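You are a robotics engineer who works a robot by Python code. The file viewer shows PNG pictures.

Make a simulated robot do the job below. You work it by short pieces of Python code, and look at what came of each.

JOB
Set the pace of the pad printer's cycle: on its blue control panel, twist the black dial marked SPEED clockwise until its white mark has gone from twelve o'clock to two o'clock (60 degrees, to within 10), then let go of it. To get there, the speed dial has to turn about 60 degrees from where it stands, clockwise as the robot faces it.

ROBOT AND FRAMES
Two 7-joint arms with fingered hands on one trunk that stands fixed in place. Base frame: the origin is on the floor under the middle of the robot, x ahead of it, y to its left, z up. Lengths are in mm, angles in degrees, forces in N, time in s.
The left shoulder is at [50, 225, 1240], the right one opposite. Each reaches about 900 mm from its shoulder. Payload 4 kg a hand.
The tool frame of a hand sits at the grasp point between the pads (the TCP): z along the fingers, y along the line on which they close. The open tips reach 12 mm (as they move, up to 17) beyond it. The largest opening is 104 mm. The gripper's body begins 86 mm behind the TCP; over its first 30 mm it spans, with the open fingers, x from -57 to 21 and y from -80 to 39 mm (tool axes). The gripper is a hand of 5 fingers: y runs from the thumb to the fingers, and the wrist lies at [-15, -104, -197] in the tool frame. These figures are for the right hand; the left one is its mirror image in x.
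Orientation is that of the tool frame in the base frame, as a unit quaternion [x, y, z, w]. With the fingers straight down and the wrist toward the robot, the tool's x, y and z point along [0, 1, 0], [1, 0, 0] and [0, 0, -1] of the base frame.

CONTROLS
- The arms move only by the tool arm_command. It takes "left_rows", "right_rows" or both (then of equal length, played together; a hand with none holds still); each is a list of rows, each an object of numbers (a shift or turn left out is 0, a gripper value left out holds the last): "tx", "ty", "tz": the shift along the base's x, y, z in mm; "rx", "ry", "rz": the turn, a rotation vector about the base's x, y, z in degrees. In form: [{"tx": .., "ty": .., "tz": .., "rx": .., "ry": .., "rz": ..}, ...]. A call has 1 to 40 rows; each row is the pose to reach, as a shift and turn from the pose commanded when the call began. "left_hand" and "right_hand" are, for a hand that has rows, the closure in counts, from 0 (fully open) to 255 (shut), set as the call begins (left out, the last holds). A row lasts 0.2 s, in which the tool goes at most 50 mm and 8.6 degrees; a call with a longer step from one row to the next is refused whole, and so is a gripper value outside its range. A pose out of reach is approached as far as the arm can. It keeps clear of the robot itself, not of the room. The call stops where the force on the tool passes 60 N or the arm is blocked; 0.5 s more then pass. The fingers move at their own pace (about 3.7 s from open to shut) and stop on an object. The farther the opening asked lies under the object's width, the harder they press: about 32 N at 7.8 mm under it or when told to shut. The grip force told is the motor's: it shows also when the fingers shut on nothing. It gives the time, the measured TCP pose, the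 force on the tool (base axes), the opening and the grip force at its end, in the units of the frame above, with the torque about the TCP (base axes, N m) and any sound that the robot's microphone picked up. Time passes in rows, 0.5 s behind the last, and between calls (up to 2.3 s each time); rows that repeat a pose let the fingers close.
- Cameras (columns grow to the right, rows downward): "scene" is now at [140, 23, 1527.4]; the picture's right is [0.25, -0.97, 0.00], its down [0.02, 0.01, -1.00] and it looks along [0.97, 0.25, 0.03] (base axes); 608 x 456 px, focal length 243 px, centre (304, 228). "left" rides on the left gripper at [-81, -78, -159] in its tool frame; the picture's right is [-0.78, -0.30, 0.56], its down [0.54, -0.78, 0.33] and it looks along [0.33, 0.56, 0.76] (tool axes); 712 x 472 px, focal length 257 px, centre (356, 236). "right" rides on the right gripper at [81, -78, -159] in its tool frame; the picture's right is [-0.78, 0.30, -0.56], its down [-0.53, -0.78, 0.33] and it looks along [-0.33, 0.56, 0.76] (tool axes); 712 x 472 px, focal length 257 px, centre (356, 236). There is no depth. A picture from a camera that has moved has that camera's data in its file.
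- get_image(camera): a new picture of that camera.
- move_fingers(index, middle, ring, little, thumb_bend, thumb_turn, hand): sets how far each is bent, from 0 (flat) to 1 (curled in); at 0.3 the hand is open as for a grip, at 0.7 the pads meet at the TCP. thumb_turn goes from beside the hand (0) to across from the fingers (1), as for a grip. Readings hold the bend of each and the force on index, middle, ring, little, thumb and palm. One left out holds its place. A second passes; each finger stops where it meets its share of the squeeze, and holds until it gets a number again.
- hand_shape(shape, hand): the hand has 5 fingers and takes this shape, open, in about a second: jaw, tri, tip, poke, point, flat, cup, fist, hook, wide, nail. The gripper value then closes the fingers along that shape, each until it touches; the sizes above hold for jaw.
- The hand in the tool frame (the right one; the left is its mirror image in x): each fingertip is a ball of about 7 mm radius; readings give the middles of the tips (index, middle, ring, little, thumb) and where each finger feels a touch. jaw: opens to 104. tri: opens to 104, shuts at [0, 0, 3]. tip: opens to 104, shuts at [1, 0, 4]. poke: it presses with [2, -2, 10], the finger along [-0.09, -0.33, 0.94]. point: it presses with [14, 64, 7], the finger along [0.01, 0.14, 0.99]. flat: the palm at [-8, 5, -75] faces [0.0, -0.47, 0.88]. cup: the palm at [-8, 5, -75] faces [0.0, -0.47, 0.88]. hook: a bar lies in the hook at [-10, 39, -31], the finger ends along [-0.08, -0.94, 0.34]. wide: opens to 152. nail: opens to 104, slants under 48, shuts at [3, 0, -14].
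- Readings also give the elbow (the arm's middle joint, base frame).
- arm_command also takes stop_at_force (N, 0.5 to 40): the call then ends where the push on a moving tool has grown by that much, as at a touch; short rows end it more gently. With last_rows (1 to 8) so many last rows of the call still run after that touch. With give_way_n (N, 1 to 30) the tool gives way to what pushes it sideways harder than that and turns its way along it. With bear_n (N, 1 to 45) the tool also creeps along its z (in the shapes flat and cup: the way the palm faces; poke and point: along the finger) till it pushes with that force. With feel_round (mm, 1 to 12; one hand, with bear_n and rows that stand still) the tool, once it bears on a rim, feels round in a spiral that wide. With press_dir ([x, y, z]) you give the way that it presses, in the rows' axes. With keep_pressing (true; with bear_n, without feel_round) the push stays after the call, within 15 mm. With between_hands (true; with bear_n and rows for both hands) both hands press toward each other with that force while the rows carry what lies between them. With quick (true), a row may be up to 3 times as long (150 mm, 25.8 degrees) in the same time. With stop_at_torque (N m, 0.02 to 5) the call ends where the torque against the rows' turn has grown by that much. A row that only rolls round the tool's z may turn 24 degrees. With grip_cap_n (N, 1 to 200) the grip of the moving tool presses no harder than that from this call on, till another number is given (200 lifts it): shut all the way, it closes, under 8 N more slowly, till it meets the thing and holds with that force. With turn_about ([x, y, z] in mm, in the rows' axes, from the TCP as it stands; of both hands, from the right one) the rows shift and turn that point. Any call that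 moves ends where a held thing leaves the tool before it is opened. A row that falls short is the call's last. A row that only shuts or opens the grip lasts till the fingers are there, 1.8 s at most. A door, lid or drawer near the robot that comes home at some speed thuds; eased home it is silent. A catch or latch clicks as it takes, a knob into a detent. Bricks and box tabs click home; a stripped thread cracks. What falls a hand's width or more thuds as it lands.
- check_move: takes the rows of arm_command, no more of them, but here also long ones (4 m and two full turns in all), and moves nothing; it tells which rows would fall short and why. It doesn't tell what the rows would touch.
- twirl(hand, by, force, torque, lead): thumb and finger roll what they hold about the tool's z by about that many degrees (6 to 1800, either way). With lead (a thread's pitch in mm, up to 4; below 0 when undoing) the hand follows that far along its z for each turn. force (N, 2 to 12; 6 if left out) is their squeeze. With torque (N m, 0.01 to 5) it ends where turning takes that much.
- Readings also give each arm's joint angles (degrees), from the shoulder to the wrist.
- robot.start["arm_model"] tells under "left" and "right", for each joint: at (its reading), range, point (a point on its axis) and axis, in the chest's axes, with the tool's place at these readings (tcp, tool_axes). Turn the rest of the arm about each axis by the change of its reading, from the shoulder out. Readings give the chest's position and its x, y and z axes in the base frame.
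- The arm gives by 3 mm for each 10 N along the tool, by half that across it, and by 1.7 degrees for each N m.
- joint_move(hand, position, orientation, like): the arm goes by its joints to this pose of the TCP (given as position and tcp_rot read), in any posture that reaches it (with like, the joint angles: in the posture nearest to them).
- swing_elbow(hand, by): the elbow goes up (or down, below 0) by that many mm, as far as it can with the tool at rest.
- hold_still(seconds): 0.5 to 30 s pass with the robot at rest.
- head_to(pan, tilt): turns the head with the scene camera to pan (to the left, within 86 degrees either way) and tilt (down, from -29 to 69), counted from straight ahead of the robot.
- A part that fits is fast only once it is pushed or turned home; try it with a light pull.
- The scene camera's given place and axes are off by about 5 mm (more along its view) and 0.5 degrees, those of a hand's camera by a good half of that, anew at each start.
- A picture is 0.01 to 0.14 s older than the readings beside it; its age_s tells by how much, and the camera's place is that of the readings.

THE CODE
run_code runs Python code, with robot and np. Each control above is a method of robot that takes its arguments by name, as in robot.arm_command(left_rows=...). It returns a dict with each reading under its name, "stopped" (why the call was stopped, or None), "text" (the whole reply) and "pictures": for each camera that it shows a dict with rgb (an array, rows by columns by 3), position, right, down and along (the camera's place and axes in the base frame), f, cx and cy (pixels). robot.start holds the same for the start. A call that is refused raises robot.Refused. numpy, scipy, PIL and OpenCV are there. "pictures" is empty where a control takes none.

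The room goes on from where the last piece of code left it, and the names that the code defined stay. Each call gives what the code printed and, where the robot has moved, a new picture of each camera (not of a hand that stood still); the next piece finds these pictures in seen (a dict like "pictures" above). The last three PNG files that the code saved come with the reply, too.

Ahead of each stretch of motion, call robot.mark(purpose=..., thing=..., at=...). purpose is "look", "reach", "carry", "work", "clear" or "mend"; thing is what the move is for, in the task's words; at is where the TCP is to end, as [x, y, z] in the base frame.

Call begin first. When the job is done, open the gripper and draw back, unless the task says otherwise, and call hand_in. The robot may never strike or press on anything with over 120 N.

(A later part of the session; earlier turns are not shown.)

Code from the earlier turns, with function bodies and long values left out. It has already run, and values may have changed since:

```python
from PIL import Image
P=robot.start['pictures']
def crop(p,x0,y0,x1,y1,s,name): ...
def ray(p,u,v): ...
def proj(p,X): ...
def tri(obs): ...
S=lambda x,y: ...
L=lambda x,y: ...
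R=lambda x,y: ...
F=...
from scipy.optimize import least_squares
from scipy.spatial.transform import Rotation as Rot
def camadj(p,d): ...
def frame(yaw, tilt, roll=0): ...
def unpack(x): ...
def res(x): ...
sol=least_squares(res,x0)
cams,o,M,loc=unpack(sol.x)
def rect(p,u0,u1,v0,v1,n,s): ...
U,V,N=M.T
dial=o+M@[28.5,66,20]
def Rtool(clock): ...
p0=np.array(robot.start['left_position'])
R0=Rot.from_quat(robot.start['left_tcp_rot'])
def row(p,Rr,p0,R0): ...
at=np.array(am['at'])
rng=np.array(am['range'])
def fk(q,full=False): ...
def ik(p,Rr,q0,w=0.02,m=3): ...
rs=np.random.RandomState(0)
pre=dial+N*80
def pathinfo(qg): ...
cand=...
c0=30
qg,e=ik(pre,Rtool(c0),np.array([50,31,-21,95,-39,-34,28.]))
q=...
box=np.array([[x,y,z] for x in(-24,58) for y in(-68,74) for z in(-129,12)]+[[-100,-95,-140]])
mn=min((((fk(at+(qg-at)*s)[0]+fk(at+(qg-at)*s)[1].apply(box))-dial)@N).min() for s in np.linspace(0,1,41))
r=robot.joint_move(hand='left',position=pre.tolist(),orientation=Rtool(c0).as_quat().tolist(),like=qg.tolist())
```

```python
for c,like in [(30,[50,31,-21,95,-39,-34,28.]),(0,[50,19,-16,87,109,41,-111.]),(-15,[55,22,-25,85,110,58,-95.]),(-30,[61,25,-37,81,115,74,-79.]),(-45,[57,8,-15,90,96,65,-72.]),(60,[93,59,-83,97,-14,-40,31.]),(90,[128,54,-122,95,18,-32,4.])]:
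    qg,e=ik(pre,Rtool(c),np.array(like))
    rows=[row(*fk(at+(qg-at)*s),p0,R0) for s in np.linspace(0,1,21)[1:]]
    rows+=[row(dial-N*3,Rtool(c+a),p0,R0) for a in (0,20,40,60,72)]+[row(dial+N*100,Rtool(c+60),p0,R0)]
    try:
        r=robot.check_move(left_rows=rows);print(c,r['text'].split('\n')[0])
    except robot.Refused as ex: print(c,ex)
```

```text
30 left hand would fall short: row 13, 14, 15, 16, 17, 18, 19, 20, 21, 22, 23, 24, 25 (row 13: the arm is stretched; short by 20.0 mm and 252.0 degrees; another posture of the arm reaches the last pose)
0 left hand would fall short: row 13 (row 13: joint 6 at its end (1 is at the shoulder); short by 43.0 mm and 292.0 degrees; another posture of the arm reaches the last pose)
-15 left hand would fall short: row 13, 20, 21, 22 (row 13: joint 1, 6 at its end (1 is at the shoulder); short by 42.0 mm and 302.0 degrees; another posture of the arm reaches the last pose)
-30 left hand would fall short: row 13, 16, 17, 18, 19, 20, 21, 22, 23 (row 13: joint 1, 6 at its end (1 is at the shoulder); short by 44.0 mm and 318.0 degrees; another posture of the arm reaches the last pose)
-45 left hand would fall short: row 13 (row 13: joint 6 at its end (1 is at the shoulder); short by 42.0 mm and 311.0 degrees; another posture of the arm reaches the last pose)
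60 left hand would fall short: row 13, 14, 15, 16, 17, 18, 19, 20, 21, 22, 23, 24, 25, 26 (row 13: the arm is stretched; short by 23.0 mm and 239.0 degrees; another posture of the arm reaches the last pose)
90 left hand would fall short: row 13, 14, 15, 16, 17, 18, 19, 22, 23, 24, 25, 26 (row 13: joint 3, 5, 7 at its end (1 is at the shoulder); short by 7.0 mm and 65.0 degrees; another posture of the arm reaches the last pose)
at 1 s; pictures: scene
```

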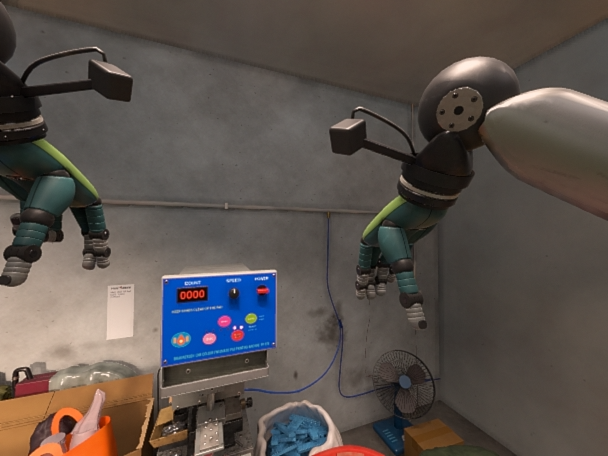

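```python
def mkrows(poses,p0,R0):
    rows=[];last=np.zeros(3)
    for p,Rr in poses:
        rv=(Rr*R0.inv()).as_rotvec(degrees=True);n=np.linalg.norm(rv)
        if n>1e-6:
            alt=rv*(n-360)/n
            if np.linalg.norm(alt-last)<np.linalg.norm(rv-last): rv=alt
        last=rv;rows.append(dict(zip(['tx','ty','tz','rx','ry','rz'],map(float,np.r_[p-p0,rv]))))
    return rows
def approach(c,n=30):
    rv=(Rtool(c)*R0.inv()).as_rotvec(degrees=True);nn=np.linalg.norm(rv)
    if rv[2]<0: rv=rv*(nn-360)/nn
    return rv,[(p0+(pre-p0)*s,Rot.from_rotvec(rv*s,degrees=True)*R0) for s in np.linspace(0,1,n+1)[1:]]
for c in [75,90,105,120,135,150,165,180,200]:
    rv,poses=approach(c)
    poses+=[(dial-N*3,Rtool(c+a)) for a in (0,20,40,60,72)]+[(dial+N*100,Rtool(c+60))]
    r=robot.check_move(left_rows=mkrows(poses,p0,R0));print(c,rv,np.linalg.norm(rv).round(),r['text'].split('\n')[0])
```

```text
75 [-205.54   83.35  121.06] 253.0 left hand would fall short: row 33, 34, 35, 36 (row 33: joint 2, 5 at its end (1 is at the shoulder); short by 2.0 mm and 28.0 degrees; another posture of the arm reaches the last pose)
90 [-198.74   51.67  133.59] 245.0 every row is in reach
105 [-188.2    23.35  141.13] 236.0 left hand would fall short: row 35 (row 35: joint 1, 2 at its end (1 is at the shoulder); short by 2.0 mm and 14.0 degrees; another posture of the arm reaches the last pose)
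120 [-175.2    -1.3   144.55] 227.0 left hand would fall short: row 34, 35, 36 (row 34: joint 1, 2 at its end (1 is at the shoulder); short by 1.0 mm and 18.0 degrees; another posture of the arm reaches the last pose)
135 [-160.67  -22.37  144.66] 217.0 left hand would fall short: row 33, 34, 35, 36 (row 33: joint 1, 2 at its end (1 is at the shoulder); short by 4.0 mm and 7.0 degrees; another posture of the arm reaches the last pose)
150 [-145.3   -40.1   142.18] 207.0 left hand would fall short: row 32, 33, 34, 35, 36 (row 32: joint 1, 2 at its end (1 is at the shoulder); short by 1.0 mm and 4.0 degrees; another posture of the arm reaches the last pose)
165 [-129.55  -54.79  137.65] 197.0 left hand would fall short: row 32, 33, 34, 35, 36 (row 32: joint 1, 2 at its end (1 is at the shoulder); short by 2.0 mm and 26.0 degrees; another posture of the arm reaches the last pose)
180 [-113.72  -66.79  131.52] 186.0 left hand would fall short: row 31, 32, 33, 34, 35, 36 (row 31: joint 1, 2 at its end (1 is at the shoulder); short by 42.0 mm and 0.0 degrees; another posture of the arm reaches the last pose)
200 [-92.86 -79.1  121.43] 172.0 left hand would fall short: row 30, 31, 32, 33, 34, 35, 36 (row 30: joint 1, 2 at its end (1 is at the shoulder); short by 10.0 mm and 4.0 degrees; another posture of the arm reaches the last pose)
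at 1 s; pictures: scene
```

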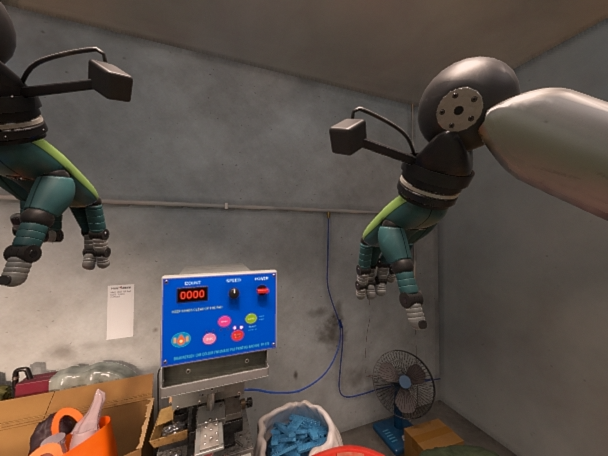

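```python
def route(c,like,b,n=30):
    qg,e=ik(pre,Rtool(c),np.array(like));poses=[]
    for s in np.linspace(0,1,n+1)[1:]:
        p,Rr=fk(at+(qg-at)*s);poses.append((b*p+(1-b)*(p0+(pre-p0)*s),Rr))
    return poses
CS=[(30,[50,31,-21,95,-39,-34,28.]),(0,[50,19,-16,87,109,41,-111.]),(-15,[55,22,-25,85,110,58,-95.]),(-30,[61,25,-37,81,115,74,-79.]),(-45,[57,8,-15,90,96,65,-72.]),(-60,[66,17,-35,72,118,88,-58.]),(60,[93,59,-83,97,-14,-40,31.]),(90,[128,54,-122,95,18,-32,4.])]
for c,like in CS:
  for b in (1,0.5,0):
    poses=route(c,like,b,24)+[(dial-N*3,Rtool(c+a)) for a in (0,20,40,60,72)]+[(dial+N*100,Rtool(c+60))]
    try:
        r=robot.check_move(left_rows=mkrows(poses,p0,R0));print(c,b,r['text'].split('\n')[0])
    except robot.Refused as ex: print(c,ex)
```

```text
30 1 every row is in reach
30 0.5 every row is in reach
30 0 every row is in reach
0 1 every row is in reach
0 0.5 every row is in reach
0 0 left hand would fall short: row 14, 15, 16, 17, 18, 19, 20, 21, 22, 23, 24, 25, 26 (row 14: joint 1, 6 at its end (1 is at the shoulder); short by 14.0 mm and 9.0 degrees; another posture of the arm reaches the last pose)
-15 1 left hand would fall short: row 24, 25, 26 (row 24: joint 1, 5 at its end (1 is at the shoulder); short by 29.0 mm and 9.0 degrees; another posture of the arm reaches the last pose)
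-15 0.5 left hand would fall short: row 17, 18, 19, 20, 21, 22, 23, 24, 25, 26 (row 17: joint 1, 6 at its end (1 is at the shoulder); short by 32.0 mm and 14.0 degrees; another posture of the arm reaches the last pose)
-15 0 left hand would fall short: row 14, 15, 16, 17, 18, 19, 20, 21, 22, 23, 24, 25, 26, 27 (row 14: joint 1, 6 at its end (1 is at the shoulder); short by 22.0 mm and 15.0 degrees; another posture of the arm reaches the last pose)
-30 1 left hand would fall short: row 19, 20, 21, 23, 24, 25, 26, 27 (row 19: joint 1, 6 at its end (1 is at the shoulder); short by 36.0 mm and 10.0 degrees; another posture of the arm reaches the last pose)
-30 0.5 left hand would fall short: row 15, 16, 17, 18, 19, 20, 21, 22, 23, 24, 25, 26, 27 (row 15: joint 1, 6 at its end (1 is at the shoulder); short by 10.0 mm and 5.0 degrees; another posture of the arm reaches the last pose)
-30 0 left hand would fall short: row 13, 14, 15, 16, 17, 18, 19, 20, 21, 22, 23, 24, 25, 26, 27, 28 (row 13: joint 1, 6 at its end (1 is at the shoulder); short by 16.0 mm and 11.0 degrees; another posture of the arm reaches the last pose)
-45 1 every row is in reach
-45 0.5 left hand would fall short: row 15, 16, 17, 18, 19, 20, 21, 22, 23, 24, 25, 26, 27, 28 (row 15: joint 1, 6 at its end (1 is at the shoulder); short by 20.0 mm and 11.0 degrees; another posture of the arm reaches the last pose)
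-45 0 left hand would fall short: row 13, 14, 15, 16, 17, 18, 19, 20, 21, 22, 23, 24, 25, 26, 27, 28, 29 (row 13: joint 1, 6 at its end (1 is at the shoulder); short by 13.0 mm and 10.0 degrees; another posture of the arm reaches the last pose)
-60 1 left hand would fall short: row 15, 16, 17, 18, 19, 20, 21, 22, 23, 24, 25, 26, 27, 28 (row 15: joint 1, 6 at its end (1 is at the shoulder); short by 7.0 mm and 2.0 degrees; another posture of the arm reaches the last pose)
-60 0.5 left hand would fall short: row 14, 15, 16, 17, 18, 19, 20, 21, 22, 23, 24, 25, 26, 27, 28, 29 (row 14: joint 1, 6 at its end (1 is at the shoulder); short by 25.0 mm and 14.0 degrees; another posture of the arm reaches the last pose)
-60 0 left hand would fall short: row 12, 13, 14, 15, 16, 17, 18, 19, 20, 21, 22, 23, 24, 25, 26, 27, 28, 29, 30 (row 12: joint 1, 6 at its end (1 is at the shoulder); short by 14.0 mm and 10.0 degrees; another posture of the arm reaches the last pose)
60 1 every row is in reach
60 0.5 every row is in reach
60 0 every row is in reach
90 1 every row is in reach
90 0.5 every row is in reach
90 0 every row is in reach
at 1 s; pictures: scene
```

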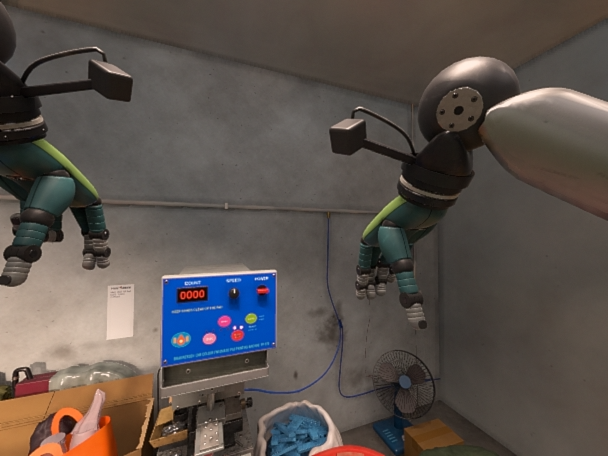

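```python
c0=30
fine=[(p0,R0)]+route(30,CS[0][1],0,400)
rr=np.array([list(a.values()) for a in mkrows(fine,p0,R0)])
cum=np.r_[0,np.cumsum(np.linalg.norm(np.diff(rr[:,3:],axis=0),axis=1))];print(cum[-1])
tt=np.linspace(0,cum[-1],41)[1:]
A=np.array([np.interp(tt,cum,rr[:,i]) for i in range(6)]).T
rows=[dict(zip(['tx','ty','tz','rx','ry','rz'],map(float,a))) for a in A]
mn=min((((p0+a[:3]+(Rot.from_rotvec(a[3:],degrees=True)*R0).apply(box))-dial)@N).min() for a in A);print('clear',mn)
r=robot.check_move(left_rows=rows);print(r['text'])
assert mn>30 and 'every row is in reach' in r['text']
robot.mark(purpose='reach',thing='black SPEED dial',at=[float(v) for v in pre])
r=robot.arm_command(left_rows=rows,left_hand=120);print(r['text'])
```

```text
385.48700234183525
clear 67.99998555159884
every row is in reach
left fingertips at the last pose, as now bent (base frame): [[757.0, 330.0, 1392.0], [749.0, 342.0, 1402.0], [677.0, 349.0, 1352.0], [667.0, 355.0, 1356.0], [718.0, 383.0, 1295.0]]
Traceback (most recent call last):
  File "code13", line 13, in <module>
    r=robot.arm_command(left_rows=rows,left_hand=120);print(r['text'])
Refused: row 1 steps farther than a row can; nothing moved
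at 1 s; pictures: scene
```

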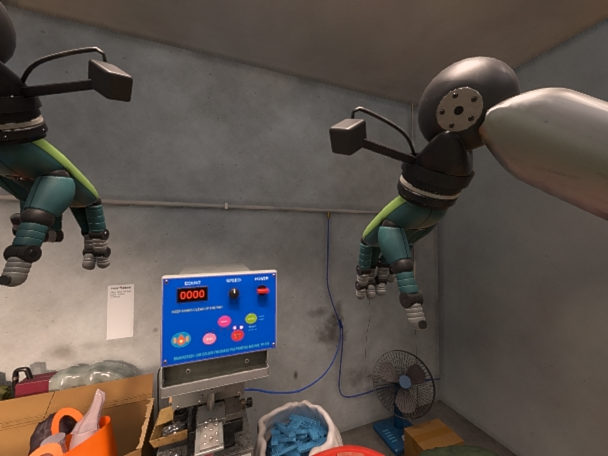

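```python
cum=np.r_[0,np.cumsum([np.degrees((fine[i+1][1]*fine[i][1].inv()).magnitude()) for i in range(len(fine)-1)])];print(cum[-1])
tt=np.linspace(0,cum[-1],41)[1:]
A=np.array([np.interp(tt,cum,rr[:,i]) for i in range(6)]).T
rows=[dict(zip(['tx','ty','tz','rx','ry','rz'],map(float,a))) for a in A]
r=robot.check_move(left_rows=rows);assert 'every row is in reach' in r['text']
robot.mark(purpose='reach',thing='black SPEED dial',at=[float(v) for v in pre])
r=robot.arm_command(left_rows=rows,left_hand=120);print(r['text'])
```

```text
301.95653025202535
t: 9.4
left_position: [733.1, 358.5, 1347.4]
left_tcp_rot: [0.478, 0.521, 0.69, 0.154]
left_force: [-0.4, 0.1, -0.8]
left_moment: [0.0, -0.02, -0.01]
left_finger_gap: 53.5
left_grip_force: 0.1
left_shape: tri
left_bend: [0.49, 0.49, 0.95, 0.96, 0.51, 1.0]
left_finger forces: [0.1, 0.0, 0.0, 0.1, 0.0, 0.0]
left_fingertips: [[-8.8, 34.1, 4.1], [8.2, 35.3, 2.6], [25.1, -6.9, -55.1], [35.6, -8.3, -62.3], [0.3, -35.1, 2.9]]
left_joint angles: [52.7, -14.0, 27.2, 94.8, -155.6, 23.2, 92.5]
left_elbow: [334.6, 149.1, 1045.3]
right_position: [461.9, -0.3, 1437.6]
right_tcp_rot: [0.529, 0.848, 0.0, 0.0]
right_force: [0.1, 0.1, 0.2]
right_moment: [0.0, 0.01, 0.0]
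right_finger_gap: 103.6
right_grip_force: 0.0
right_shape: jaw
right_bend: [0.3, 0.3, 0.3, 0.3, 0.3, 0.97]
right_finger forces: [0.1, 0.1, 0.1, 0.0, 0.1, 0.0]
right_fingertips: [[6.1, 57.9, 3.3], [-10.9, 59.2, 4.2], [-27.7, 59.0, 0.4], [-42.7, 57.0, -19.6], [0.6, -59.2, 1.6]]
right_joint angles: [125.3, 19.0, -67.0, 82.6, 94.9, -99.6, 44.1]
right_elbow: [319.8, -324.6, 1445.1]
left joints allow a turn about the tool's z of: [290.0, -20.0]
chest position: [-0.0, -0.4, 1239.7]
chest axes: [[1.0, 0.0, 0.0001], [0.0, 1.0, -0.0001], [-0.0001, 0.0001, 1.0]]
head pan, tilt: [14.3, -1.5]
at 9 s; pictures: scene, left
```

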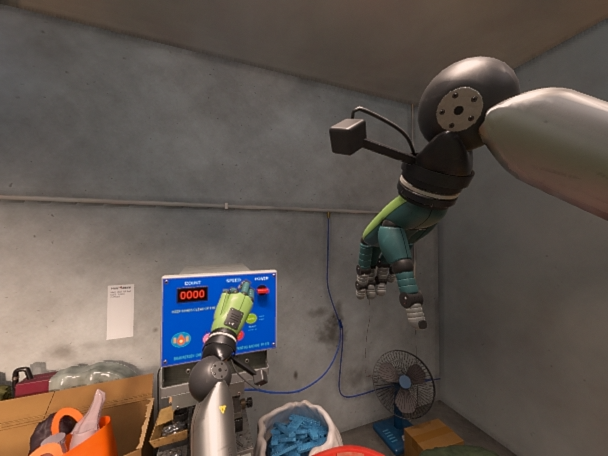

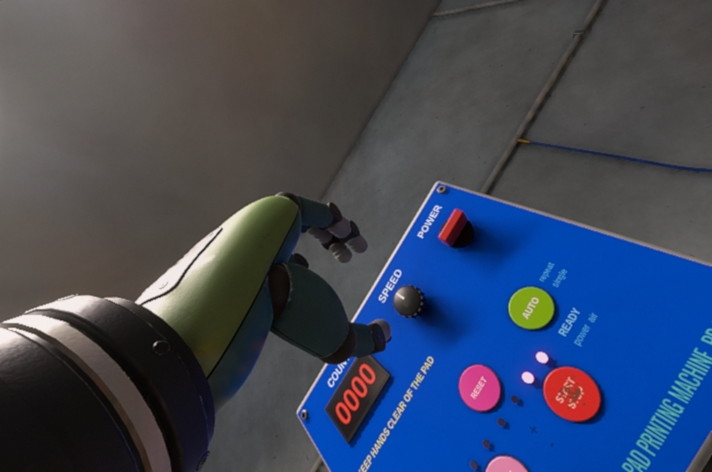

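```python
print(pre)
g=robot.get_image(camera='left');print(g['text'])
P2=g['pictures']['left'];P2['name']='left';print({a:b for a,b in P2.items() if a!='rgb'});print(seen['left']['position'])
crop(P2,290,170,620,472,3,'a.png');crop(P2,380,272,440,332,14,'b.png')
for k in loc: print(k,proj(camadj(P2,cams['left']),o+M@loc[k]))
```

```text
[ 733.84  357.41 1345.  ]
taken
{'position': array([ 620.9,  240.1, 1238.5]), 'right': array([ 0.76, -0.11, -0.64]), 'down': array([-0.21,  0.89, -0.41]), 'along': array([0.62, 0.45, 0.65]), 'f': 256.8, 'cx': 356.0, 'cy': 236.0, 'age_s': 0.05, 'name': 'left'}
[ 620.9  240.1 1238.5]
sTL [301.12 413.13]
sTR [439.86 188.  ]
sBL [483.94 723.46]
sBR [759.35 293.45]
pink [505.09 485.05]
mag [476.14 386.94]
red [568.01 393.95]
green [528.39 307.45]
led1 [526.15 378.72]
led2 [540.59 357.54]
logo [441.52 557.63]
markin [406.35 299.83]
markout [393.67 291.34]
power [445.38 222.81]
at 9 s; pictures: a.png, b.png
```

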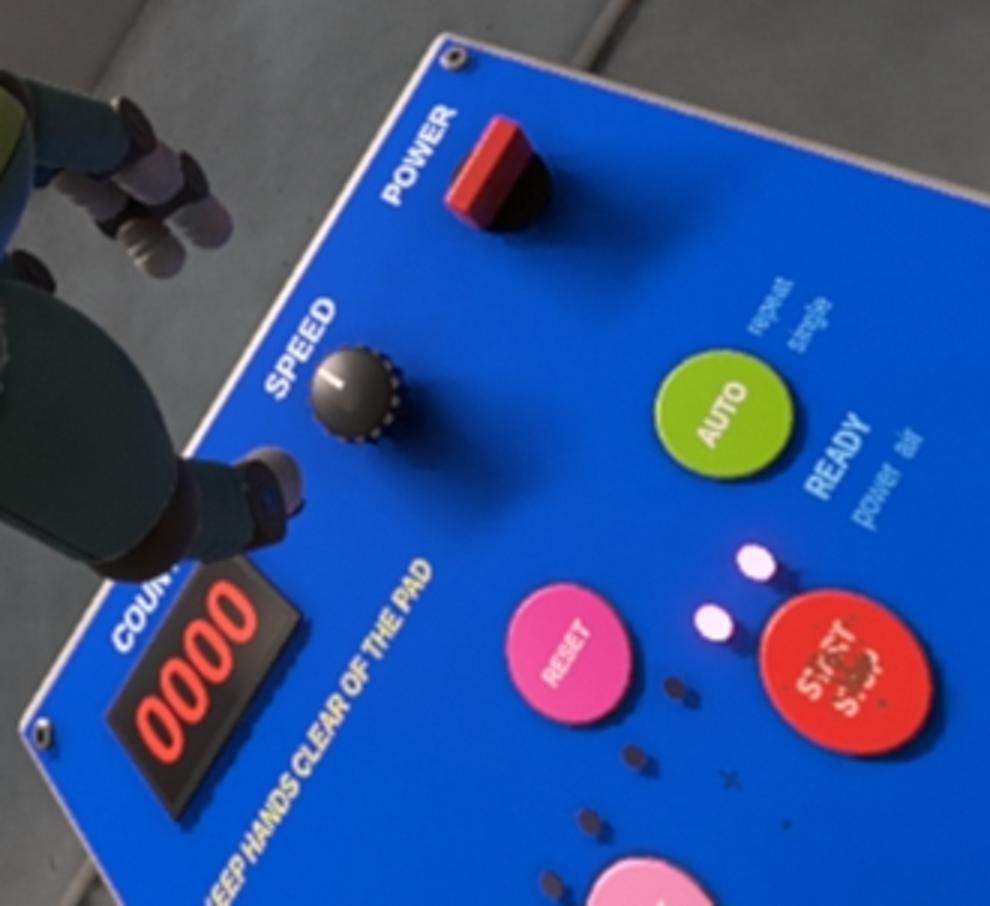

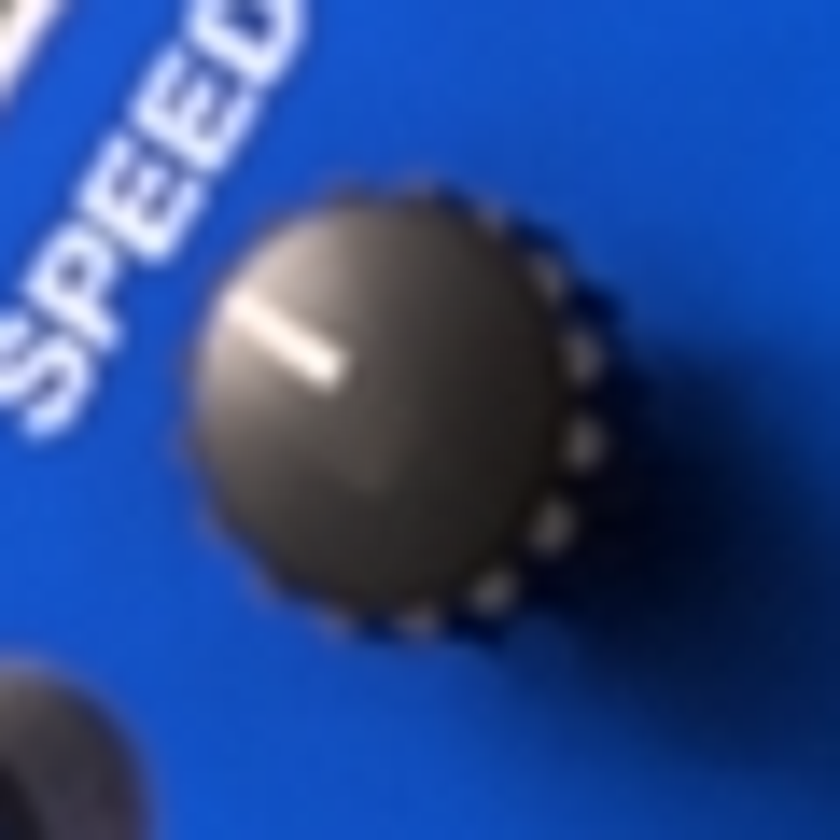

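```python
L2=lambda x,y:(P2,np.array([290+x/3,170+y/3]));L3=lambda x,y:(P2,np.array([380+x/14,272+y/14]))
for k,v in {'sTL':L2(41,735),'sTR':L2(453,57),'mag':L2(568,652),'red':L2(843,669),'green':L2(723,414),'led1':L2(714,622),'led2':L2(755,562)}.items():F[k].append(v)
for k in ['markin','markout','power']:F.pop(k)
F['mark']=[(P['scene'],np.array([222+374/30,281+300/30])),(P['left'],np.array([378+365/24,44+320/24])),L3(284,338)]
free=['mark','pink','mag','red','green','led1','led2'];flat=['logo']
x0=np.r_[sol.x[:26],loc['logo'][:2],[28.7,74,20]]
for k in free[1:]:x0=np.r_[x0,loc[k]]
sol=least_squares(res,x0);cams,o,M,loc=unpack(sol.x)
print(sol.cost,cams,sol.x[18:26]);sd=np.sqrt(np.diag(np.linalg.inv(sol.jac.T@sol.jac)));print(sd[18:29])
for k in loc:print(k,np.array(loc[k]),o+M@loc[k])
U,V,N=M.T
def onplane(ob,n):
    p,uv=ob;a,d=ray(camadj(p,cams[p['name']]),*uv);t=(n-(a-o)@N)/(d@N);return (M.T@(a+t*d-o))[:2]
ribs=[(487,217),(545,275),(580,355),(584,442),(552,527),(492,592),(418,620),(338,620),(262,580),(212,520),(185,440),(345,192),(418,188)]
for n in (10,13,16,19,22):
    q=np.array([onplane(L3(*a),n) for a in ribs]);s=least_squares(lambda x:np.linalg.norm(q-x[:2],axis=1)-x[2],[28,66,14]);print(n,s.x,'mark',onplane(L3(340,373),n),onplane(L3(228,302),n))
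Image.fromarray(np.vstack([rect(p,-20,170,30,110,0,5) for p in [P2,P['left'],P['right']]])).save('a.png')
```

```text
12.5350458468586 {'scene': array([-0.13,  1.99,  0.76,  0.02,  0.35, -0.19]), 'left': array([-2.38, -1.79, -2.56,  0.26, -0.01,  0.14]), 'right': array([-0.47, -1.41,  3.32, -0.04,  0.22, -0.23])} [ 802.29  437.81 1280.03   34.64    0.11    0.16  154.66  111.  ]
[1.76 1.57 1.3  0.14 0.41 0.1  0.52 0.61 0.65 0.76 0.38]
sTL [-154.66  111.      1.5 ] [ 712.8   564.35 1390.59]
sTR [154.66 111.     1.5 ] [ 888.62  309.85 1391.46]
sBL [-154.66 -111.      1.5 ] [ 713.49  564.06 1168.58]
sBR [ 154.66 -111.      1.5 ] [ 889.32  309.56 1169.46]
logo [-114.78  -55.96    0.  ] [ 737.22  532.17 1223.74]
mark [28.31 75.05 22.38] [ 799.74  401.88 1355.12]
pink [-39.44 -63.46   1.57] [ 778.78  469.28 1216.45]
mag [  2.4  -18.28   1.01] [ 802.88  435.24 1261.75]
red [ 41.31 -65.91   0.8 ] [ 825.32  403.29 1214.23]
green [ 81.95 -19.88   0.61] [ 848.43  370.01 1260.38]
led1 [ 32.84 -41.4    2.46] [ 819.06  409.34 1238.72]
led2 [ 51.96 -42.03   2.66] [ 829.76  393.49 1238.14]
10 [26.92 71.89 15.99] mark [26.97 75.61] [26.33 86.4 ]
13 [27.3  70.57 15.8 ] mark [27.36 74.24] [26.72 84.91]
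16 [27.69 69.25 15.61] mark [27.74 72.88] [27.11 83.42]
19 [28.08 67.93 15.42] mark [28.13 71.52] [27.5  81.93]
22 [28.46 66.61 15.24] mark [28.51 70.15] [27.9  80.44]
at 9 s; pictures: a.png
```

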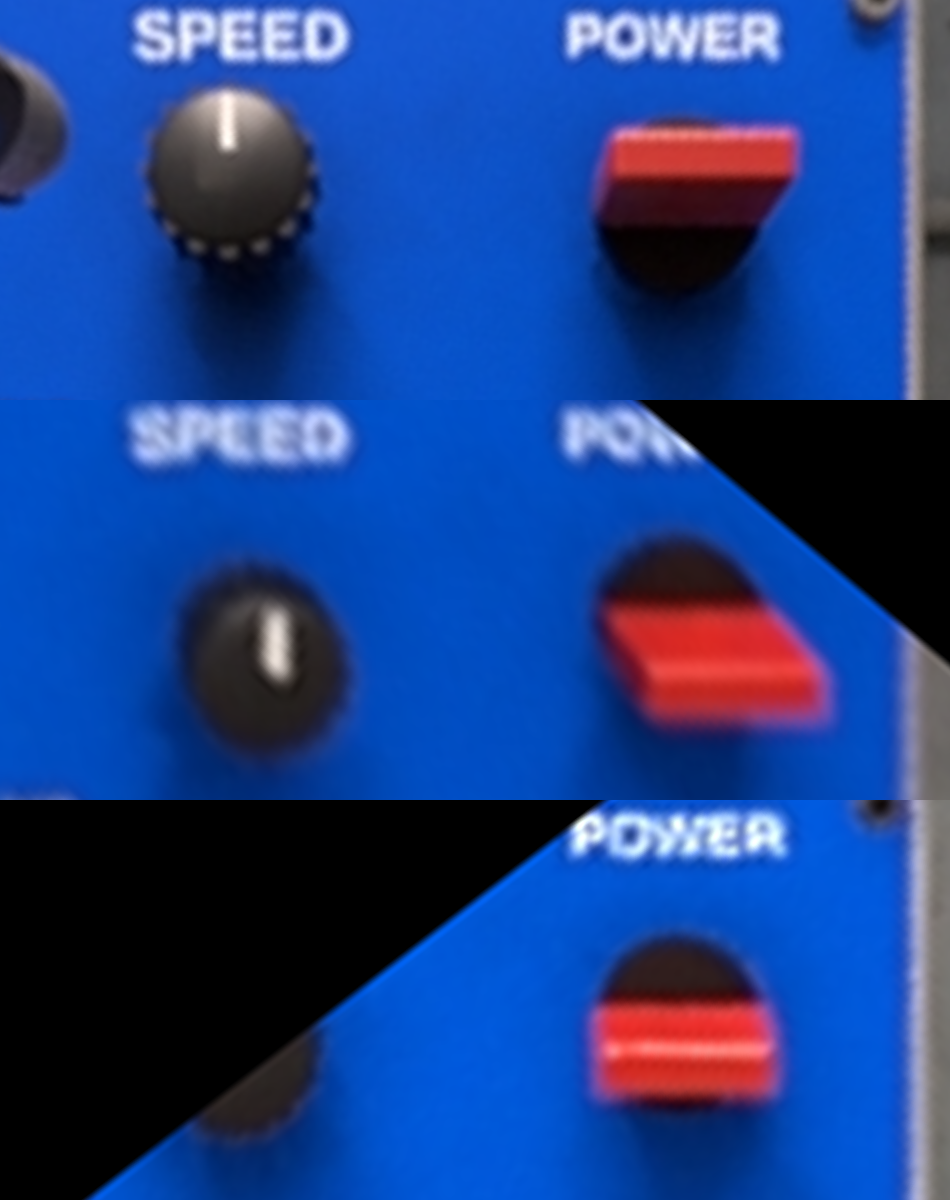

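```python
cen=np.array([28.2,67.8])
def cur(r): return np.array(r['left_position']),Rot.from_quat(r['left_tcp_rot'])
pc,Rc=cur(r)
print(M.T@(pc-o),(Rtool(c0)*Rc.inv()).as_rotvec(degrees=True))
G=o+M@np.r_[cen,14.5]
poses=[(o+M@np.r_[cen,n],Rtool(c0)) for n in (85,70,55,42,32,24,19,16,14.5)]
ck=robot.check_move(left_rows=mkrows(poses+[(G,Rtool(c0+a)) for a in range(6,78,6)]+[(G+N*100,Rtool(c0+62))],pc,Rc));print(ck['text'])
assert 'every row is in reach' in ck['text']
robot.mark(purpose='reach',thing='black SPEED dial',at=[float(v) for v in G])
r=robot.arm_command(left_rows=mkrows(poses,pc,Rc),stop_at_force=5);print(r['stopped']);
def show(r):
    print('\n'.join(l for l in r['text'].split('\n') if not l.startswith(('right','chest','head'))))
    p,Rr=cur(r);y=M.T@Rr.as_matrix()[:,1];print('panel coords',M.T@(p-o),'clock',np.degrees(np.arctan2(y[0],y[1])),'z',M.T@Rr.as_matrix()[:,2])
show(r)
P3=robot.get_image(camera='left')['pictures']['left'];P3['name']='left'
crop(P3,280,190,460,370,5,'a.png')
```

```text
[ 26.11  67.49 101.88] [-0.03 -0.16 -0.24]
every row is in reach
left fingertips at the last pose, as now bent (base frame): [[747.0, 323.0, 1336.0], [747.0, 321.0, 1353.0], [676.0, 322.0, 1371.0], [669.0, 319.0, 1382.0], [707.0, 379.0, 1347.0]]
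None
t: 13.6
left_position: [806.9, 404.4, 1346.1]
left_tcp_rot: [0.477, 0.519, 0.692, 0.156]
left_force: [-0.3, 0.3, 0.1]
left_moment: [0.0, 0.01, 0.05]
left_finger_gap: 53.5
left_grip_force: 0.1
left_shape: tri
left_bend: [0.49, 0.49, 0.95, 0.96, 0.51, 1.0]
left_finger forces: [0.0, 0.1, 0.1, 0.1, 0.0, 0.1]
left_fingertips: [[-8.8, 34.1, 4.1], [8.2, 35.3, 2.6], [25.1, -6.9, -55.1], [35.6, -8.3, -62.3], [0.3, -35.1, 2.9]]
left_joint angles: [58.1, 2.4, 17.9, 72.9, -147.7, 10.0, 99.3]
left_elbow: [356.3, 244.0, 1070.0]
left joints allow a turn about the tool's z of: [290.0, -150.0]
panel coords [30.29 66.02 15.08] clock 30.04410336445213 z [-0.  0. -1.]
at 14 s; pictures: scene, left, a.png
```

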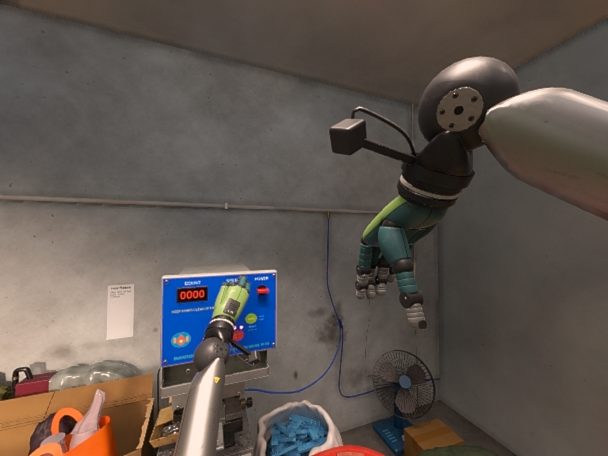

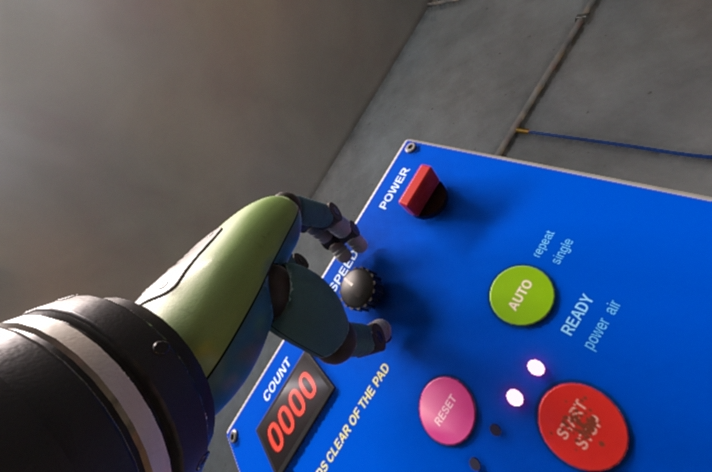

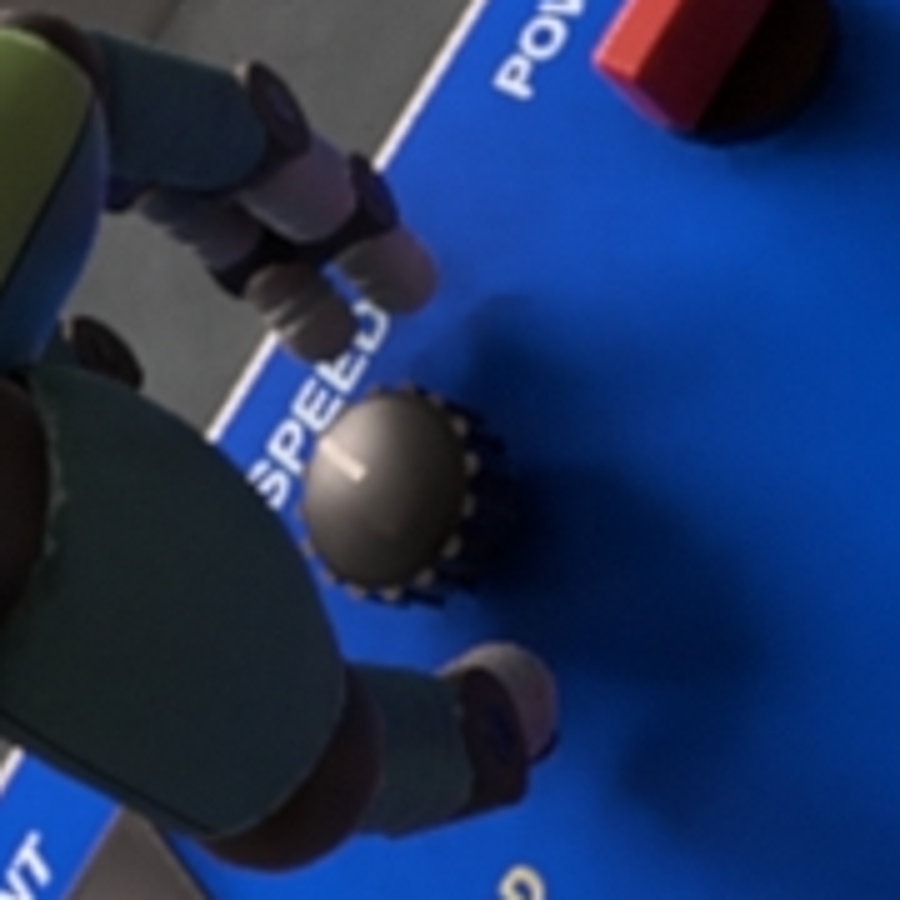

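```python
L4=lambda x,y:(P3,np.array([280+x/5,190+y/5]))
ribs3=[(372,391),(407,388),(438,400),(461,426),(472,463),(469,505),(453,547),(426,579),(392,595),(356,592),(325,573)]
for n in (13,16,19,22,25):
    q=np.array([onplane(L4(*a),n) for a in ribs3]);s=least_squares(lambda x:np.linalg.norm(q-x[:2],axis=1)-x[2],[28,66,14]);print(n,s.x,'mark',onplane(L4(362,475),n),onplane(L4(320,440),n))
for k in loc: print(k,proj(camadj(P3,cams['left']),o+M@loc[k]))
pc,Rc=cur(r)
for t in r['left_fingertips']: print((proj(camadj(P3,cams['left']),pc+Rc.apply(t))-[280,190])*5,(proj(P3,pc+Rc.apply(t))-[280,190])*5)
crop(P3,220,130,640,472,3,'a.png')
```

```text
13 [25.49 71.18 16.23] mark [25.03 75.94] [25.09 86.84]
16 [26.13 69.1  15.94] mark [25.68 73.78] [25.74 84.48]
19 [26.77 67.03 15.65] mark [26.32 71.62] [26.39 82.12]
22 [27.41 64.96 15.35] mark [26.97 69.46] [27.03 79.76]
25 [28.05 62.88 15.06] mark [27.62 67.3 ] [27.68 77.41]
sTL [233.61 434.02]
sTR [409.1  146.32]
sBL [441.94 996.79]
sBR [905.6  254.24]
logo [389.41 666.91]
mark [348.37 279.56]
pink [482.38 559.35]
mag [445.65 405.12]
red [578.1  418.62]
green [519.37 291.62]
led1 [513.51 392.74]
led2 [533.9  362.66]
[404.08 277.14] [389.72 260.95]
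[319.62 321.15] [304.51 305.5 ]
[ 31.36 538.42] [  5.46 521.5 ]
[-71.93 579.74] [-99.95 562.98]
[502.59 704.51] [485.46 691.85]
at 14 s; pictures: a.png
```

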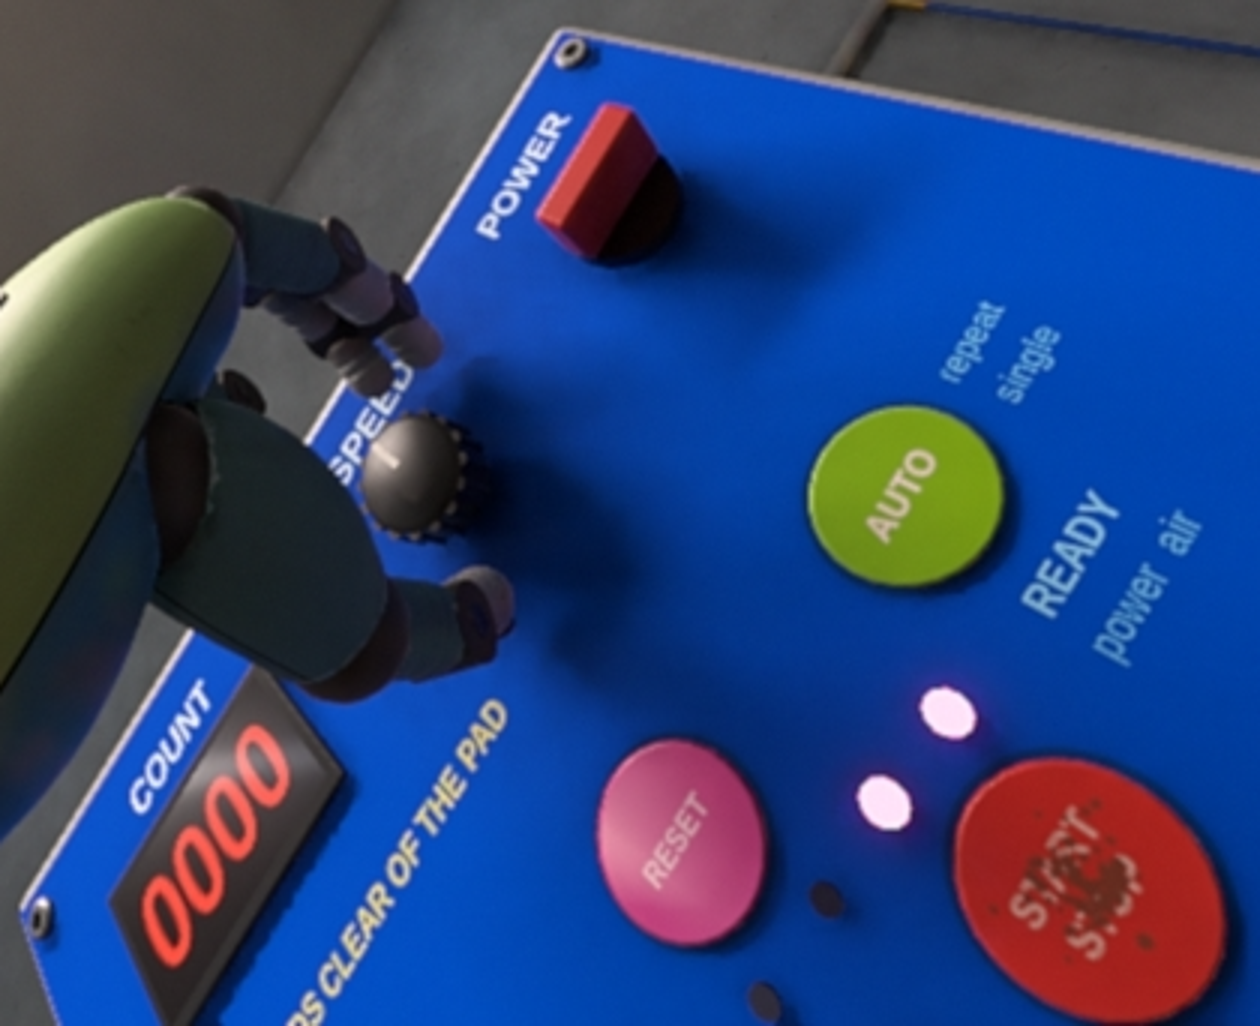

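```python
cen=np.array([27.2,68.2]);G=o+M@np.r_[cen,14.5]
poses=[(pc+(G-pc)*0.6,Rtool(c0))]+[(G,Rtool(c0))]*6
robot.mark(purpose='reach',thing='black SPEED dial',at=[float(v) for v in G])
r=robot.arm_command(left_rows=mkrows(poses,pc,Rc),left_hand=255,grip_cap_n=14);show(r)
P4=robot.get_image(camera='left')['pictures']['left'];P4['name']='left'
crop(P4,280,190,460,370,5,'a.png')
```

```text
t: 15.6
left_position: [805.8, 407.4, 1348.7]
left_tcp_rot: [0.481, 0.52, 0.689, 0.155]
left_force: [2.3, 0.3, 0.8]
left_mean force: [0.11, -0.48, 0.3]
left_moment: [-0.01, -0.02, -0.04]
left_finger_gap: 23.3
left_grip_force: 11.8
left_shape: tri
left_bend: [0.62, 0.63, 0.97, 0.98, 0.6, 1.0]
left_finger forces: [5.6, 3.5, 0.1, 0.0, 8.1, 0.0]
left_fingertips: [[-8.7, 18.1, 3.8], [8.8, 15.6, 3.7], [25.3, -7.3, -57.8], [35.9, -7.8, -64.3], [0.1, -19.6, 2.5]]
left_touch: [[-7.4, 13.2, 4.6], [6.3, 12.3, 2.9], -, -, [-0.7, -15.1, 2.2]]
left_joint angles: [58.4, 2.2, 18.8, 73.3, -148.2, 11.4, 99.1]
left_elbow: [357.5, 246.6, 1070.4]
left joints allow a turn about the tool's z of: [290.0, -160.0]
panel coords [27.21 68.62 14.27] clock 30.253024398779147 z [ 0. -0. -1.]
at 16 s; pictures: scene, left, a.png
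```

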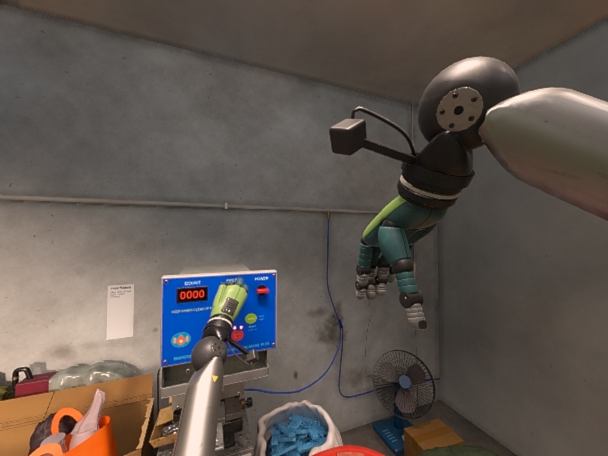

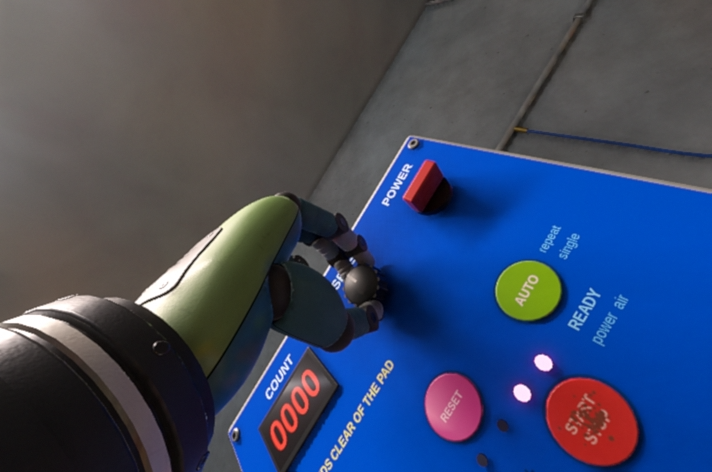

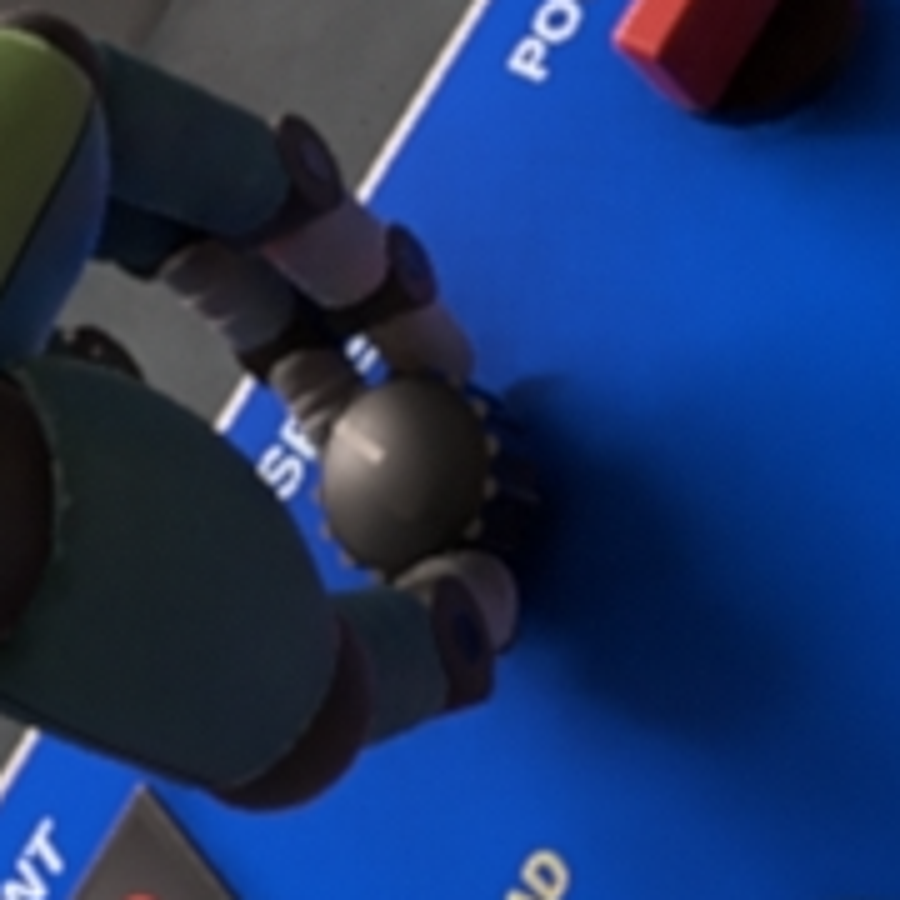

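```python
pc,Rc=cur(r)
piv=Rc.apply([-1.0,-0.3,0])
angs=[2,5,9,14,19,24,29,34,39,44,49,53,57,59,60]
rows=[dict(zip(['rx','ry','rz'],map(float,-N*a))) for a in angs]
ck=robot.check_move(left_rows=rows);assert 'every row is in reach' in ck['text'],ck['text']
robot.mark(purpose='work',thing='black SPEED dial',at=[float(v) for v in pc])
r=robot.arm_command(left_rows=rows,turn_about=piv.tolist(),stop_at_torque=0.8);print(r['stopped']);show(r)
P5=robot.get_image(camera='left')['pictures']['left'];P5['name']='left'
crop(P5,280,190,460,370,5,'a.png')
Image.fromarray(np.hstack([rect(p,-3,57,38,98,22,8) for p in [P4,P5]])).save('b.png')
```

```text
None
t: 19.0
left_position: [805.7, 406.8, 1347.4]
left_tcp_rot: [0.675, 0.213, 0.674, -0.212]
left_force: [0.5, -1.7, 0.8]
left_moment: [-0.01, -0.01, -0.01]
left_finger_gap: 22.2
left_grip_force: 14.2
left_shape: tri
left_bend: [0.62, 0.64, 1.0, 1.0, 0.6, 1.0]
left_finger forces: [8.3, 6.6, 0.1, 0.0, 12.9, 0.0]
left_fingertips: [[-8.7, 17.6, 3.9], [8.3, 16.8, 2.5], [25.1, -5.2, -65.8], [36.4, -4.8, -71.8], [0.1, -19.6, 2.5]]
left_touch: [[-7.1, 13.5, 4.1], [5.5, 11.9, 3.2], -, -, [-0.7, -15.0, 3.4]]
left_joint angles: [66.0, 21.0, -2.3, 73.3, -153.3, 50.1, 83.3]
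left_elbow: [356.2, 350.8, 1124.7]
left joints allow a turn about the tool's z of: [230.0, -210.0]
panel coords [27.64 67.32 14.7 ] clock 90.1098682302035 z [-0.01 -0.   -1.  ]
at 19 s; pictures: scene, left, a.png, b.png
```

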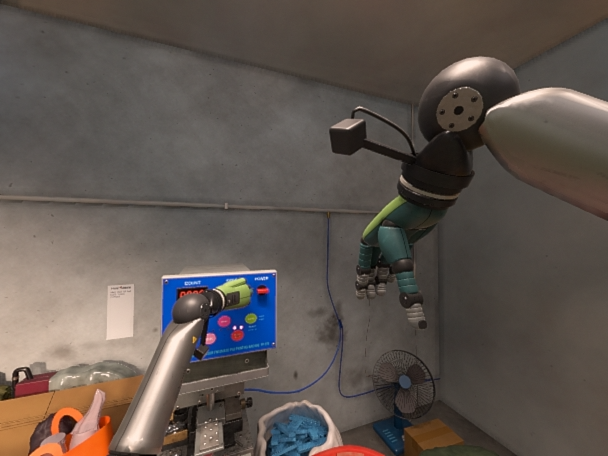

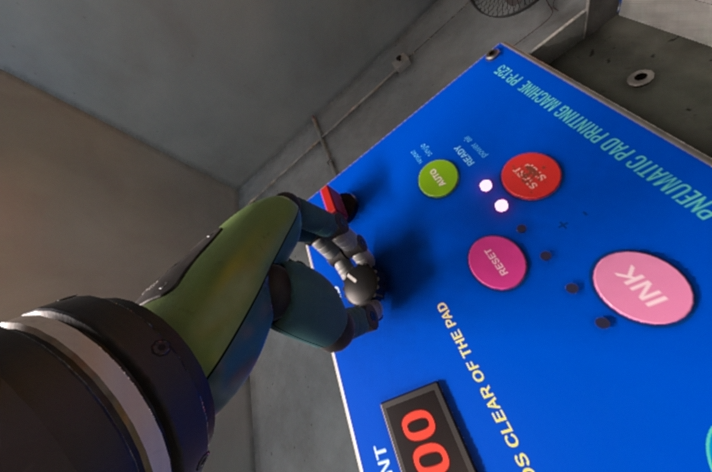

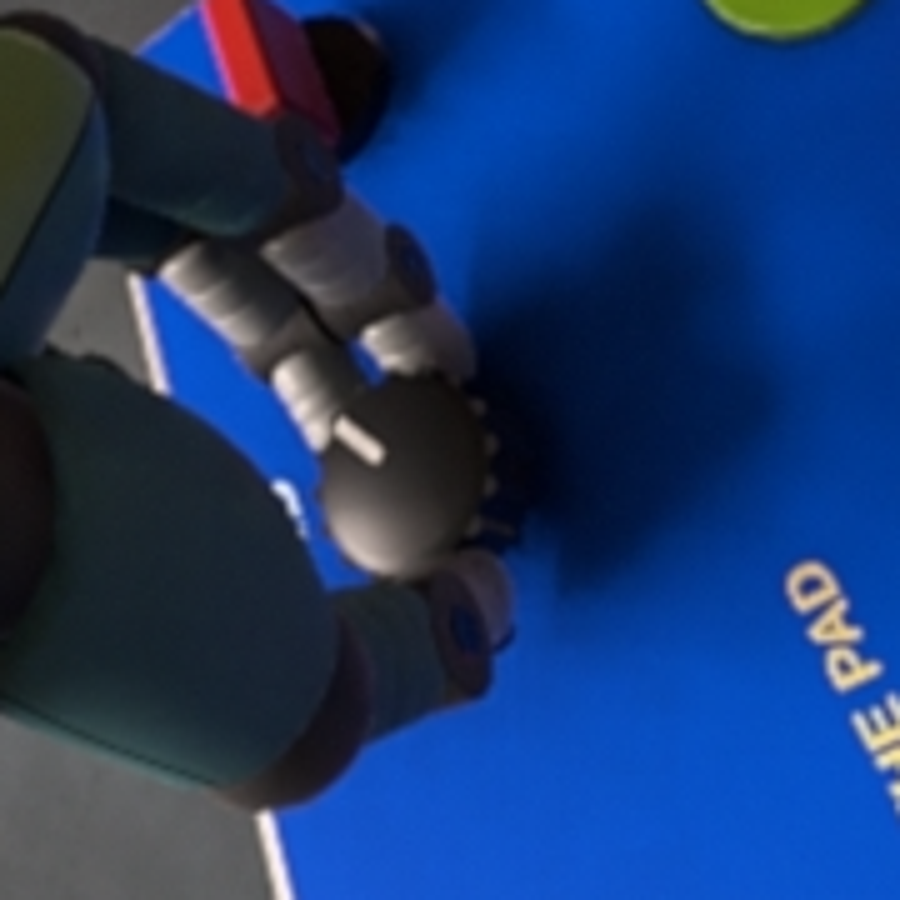

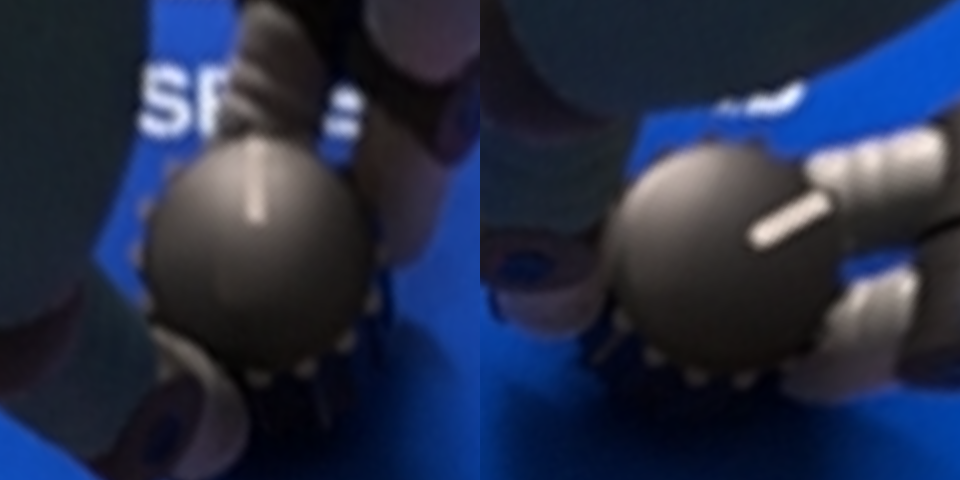

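```python
pc,Rc=cur(r)
poses=[(pc+N*n+V*v,Rc) for n,v in [(6,0),(20,0),(42,0),(68,-3),(94,-12),(116,-25),(134,-42),(147,-58),(156,-72),(160,-80)]]
rows=mkrows(poses,pc,Rc)
ck=robot.check_move(left_rows=rows);assert 'every row is in reach' in ck['text'],ck['text']
robot.mark(purpose='clear',thing='black SPEED dial',at=[float(v) for v in poses[-1][0]])
r=robot.arm_command(left_rows=[{'tx':0}],left_hand=135);print(r['left_finger_gap'],r['left_finger forces'])
assert r['left_finger_gap']>38
r=robot.arm_command(left_rows=rows,left_hand=0);print(r['stopped']);show(r)
P6=robot.get_image(camera='left')['pictures']['left'];P6['name']='left'
S6=robot.get_image(camera='scene')['pictures']['scene'];S6['name']='scene'
crop(S6,150,260,290,380,7,'a.png')
Image.fromarray(np.hstack([rect(p,-3,57,38,98,22,8) for p in [P2,P6,S6]])).save('b.png')
```

```text
Traceback (most recent call last):
  File "code21", line 5, in <module>
    ck=robot.check_move(left_rows=rows);assert 'every row is in reach' in ck['text'],ck['text']
                                               ^^^^^^^^^^^^^^^^^^^^^^^^^^^^^^^^^^^^^
AssertionError: left hand would fall short: row 10 (row 10: joint 5 at its end (1 is at the shoulder); short by 8.0 mm and 0.0 degrees; another posture of the arm reaches the last pose)
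left fingertips at the last pose, as now bent (base frame): [[688.0, 305.0, 1260.0], [686.0, 305.0, 1277.0], [617.0, 283.0, 1294.0], [613.0, 280.0, 1306.0], [666.0, 335.0, 1269.0]]
at 19 s; pictures: scene
```

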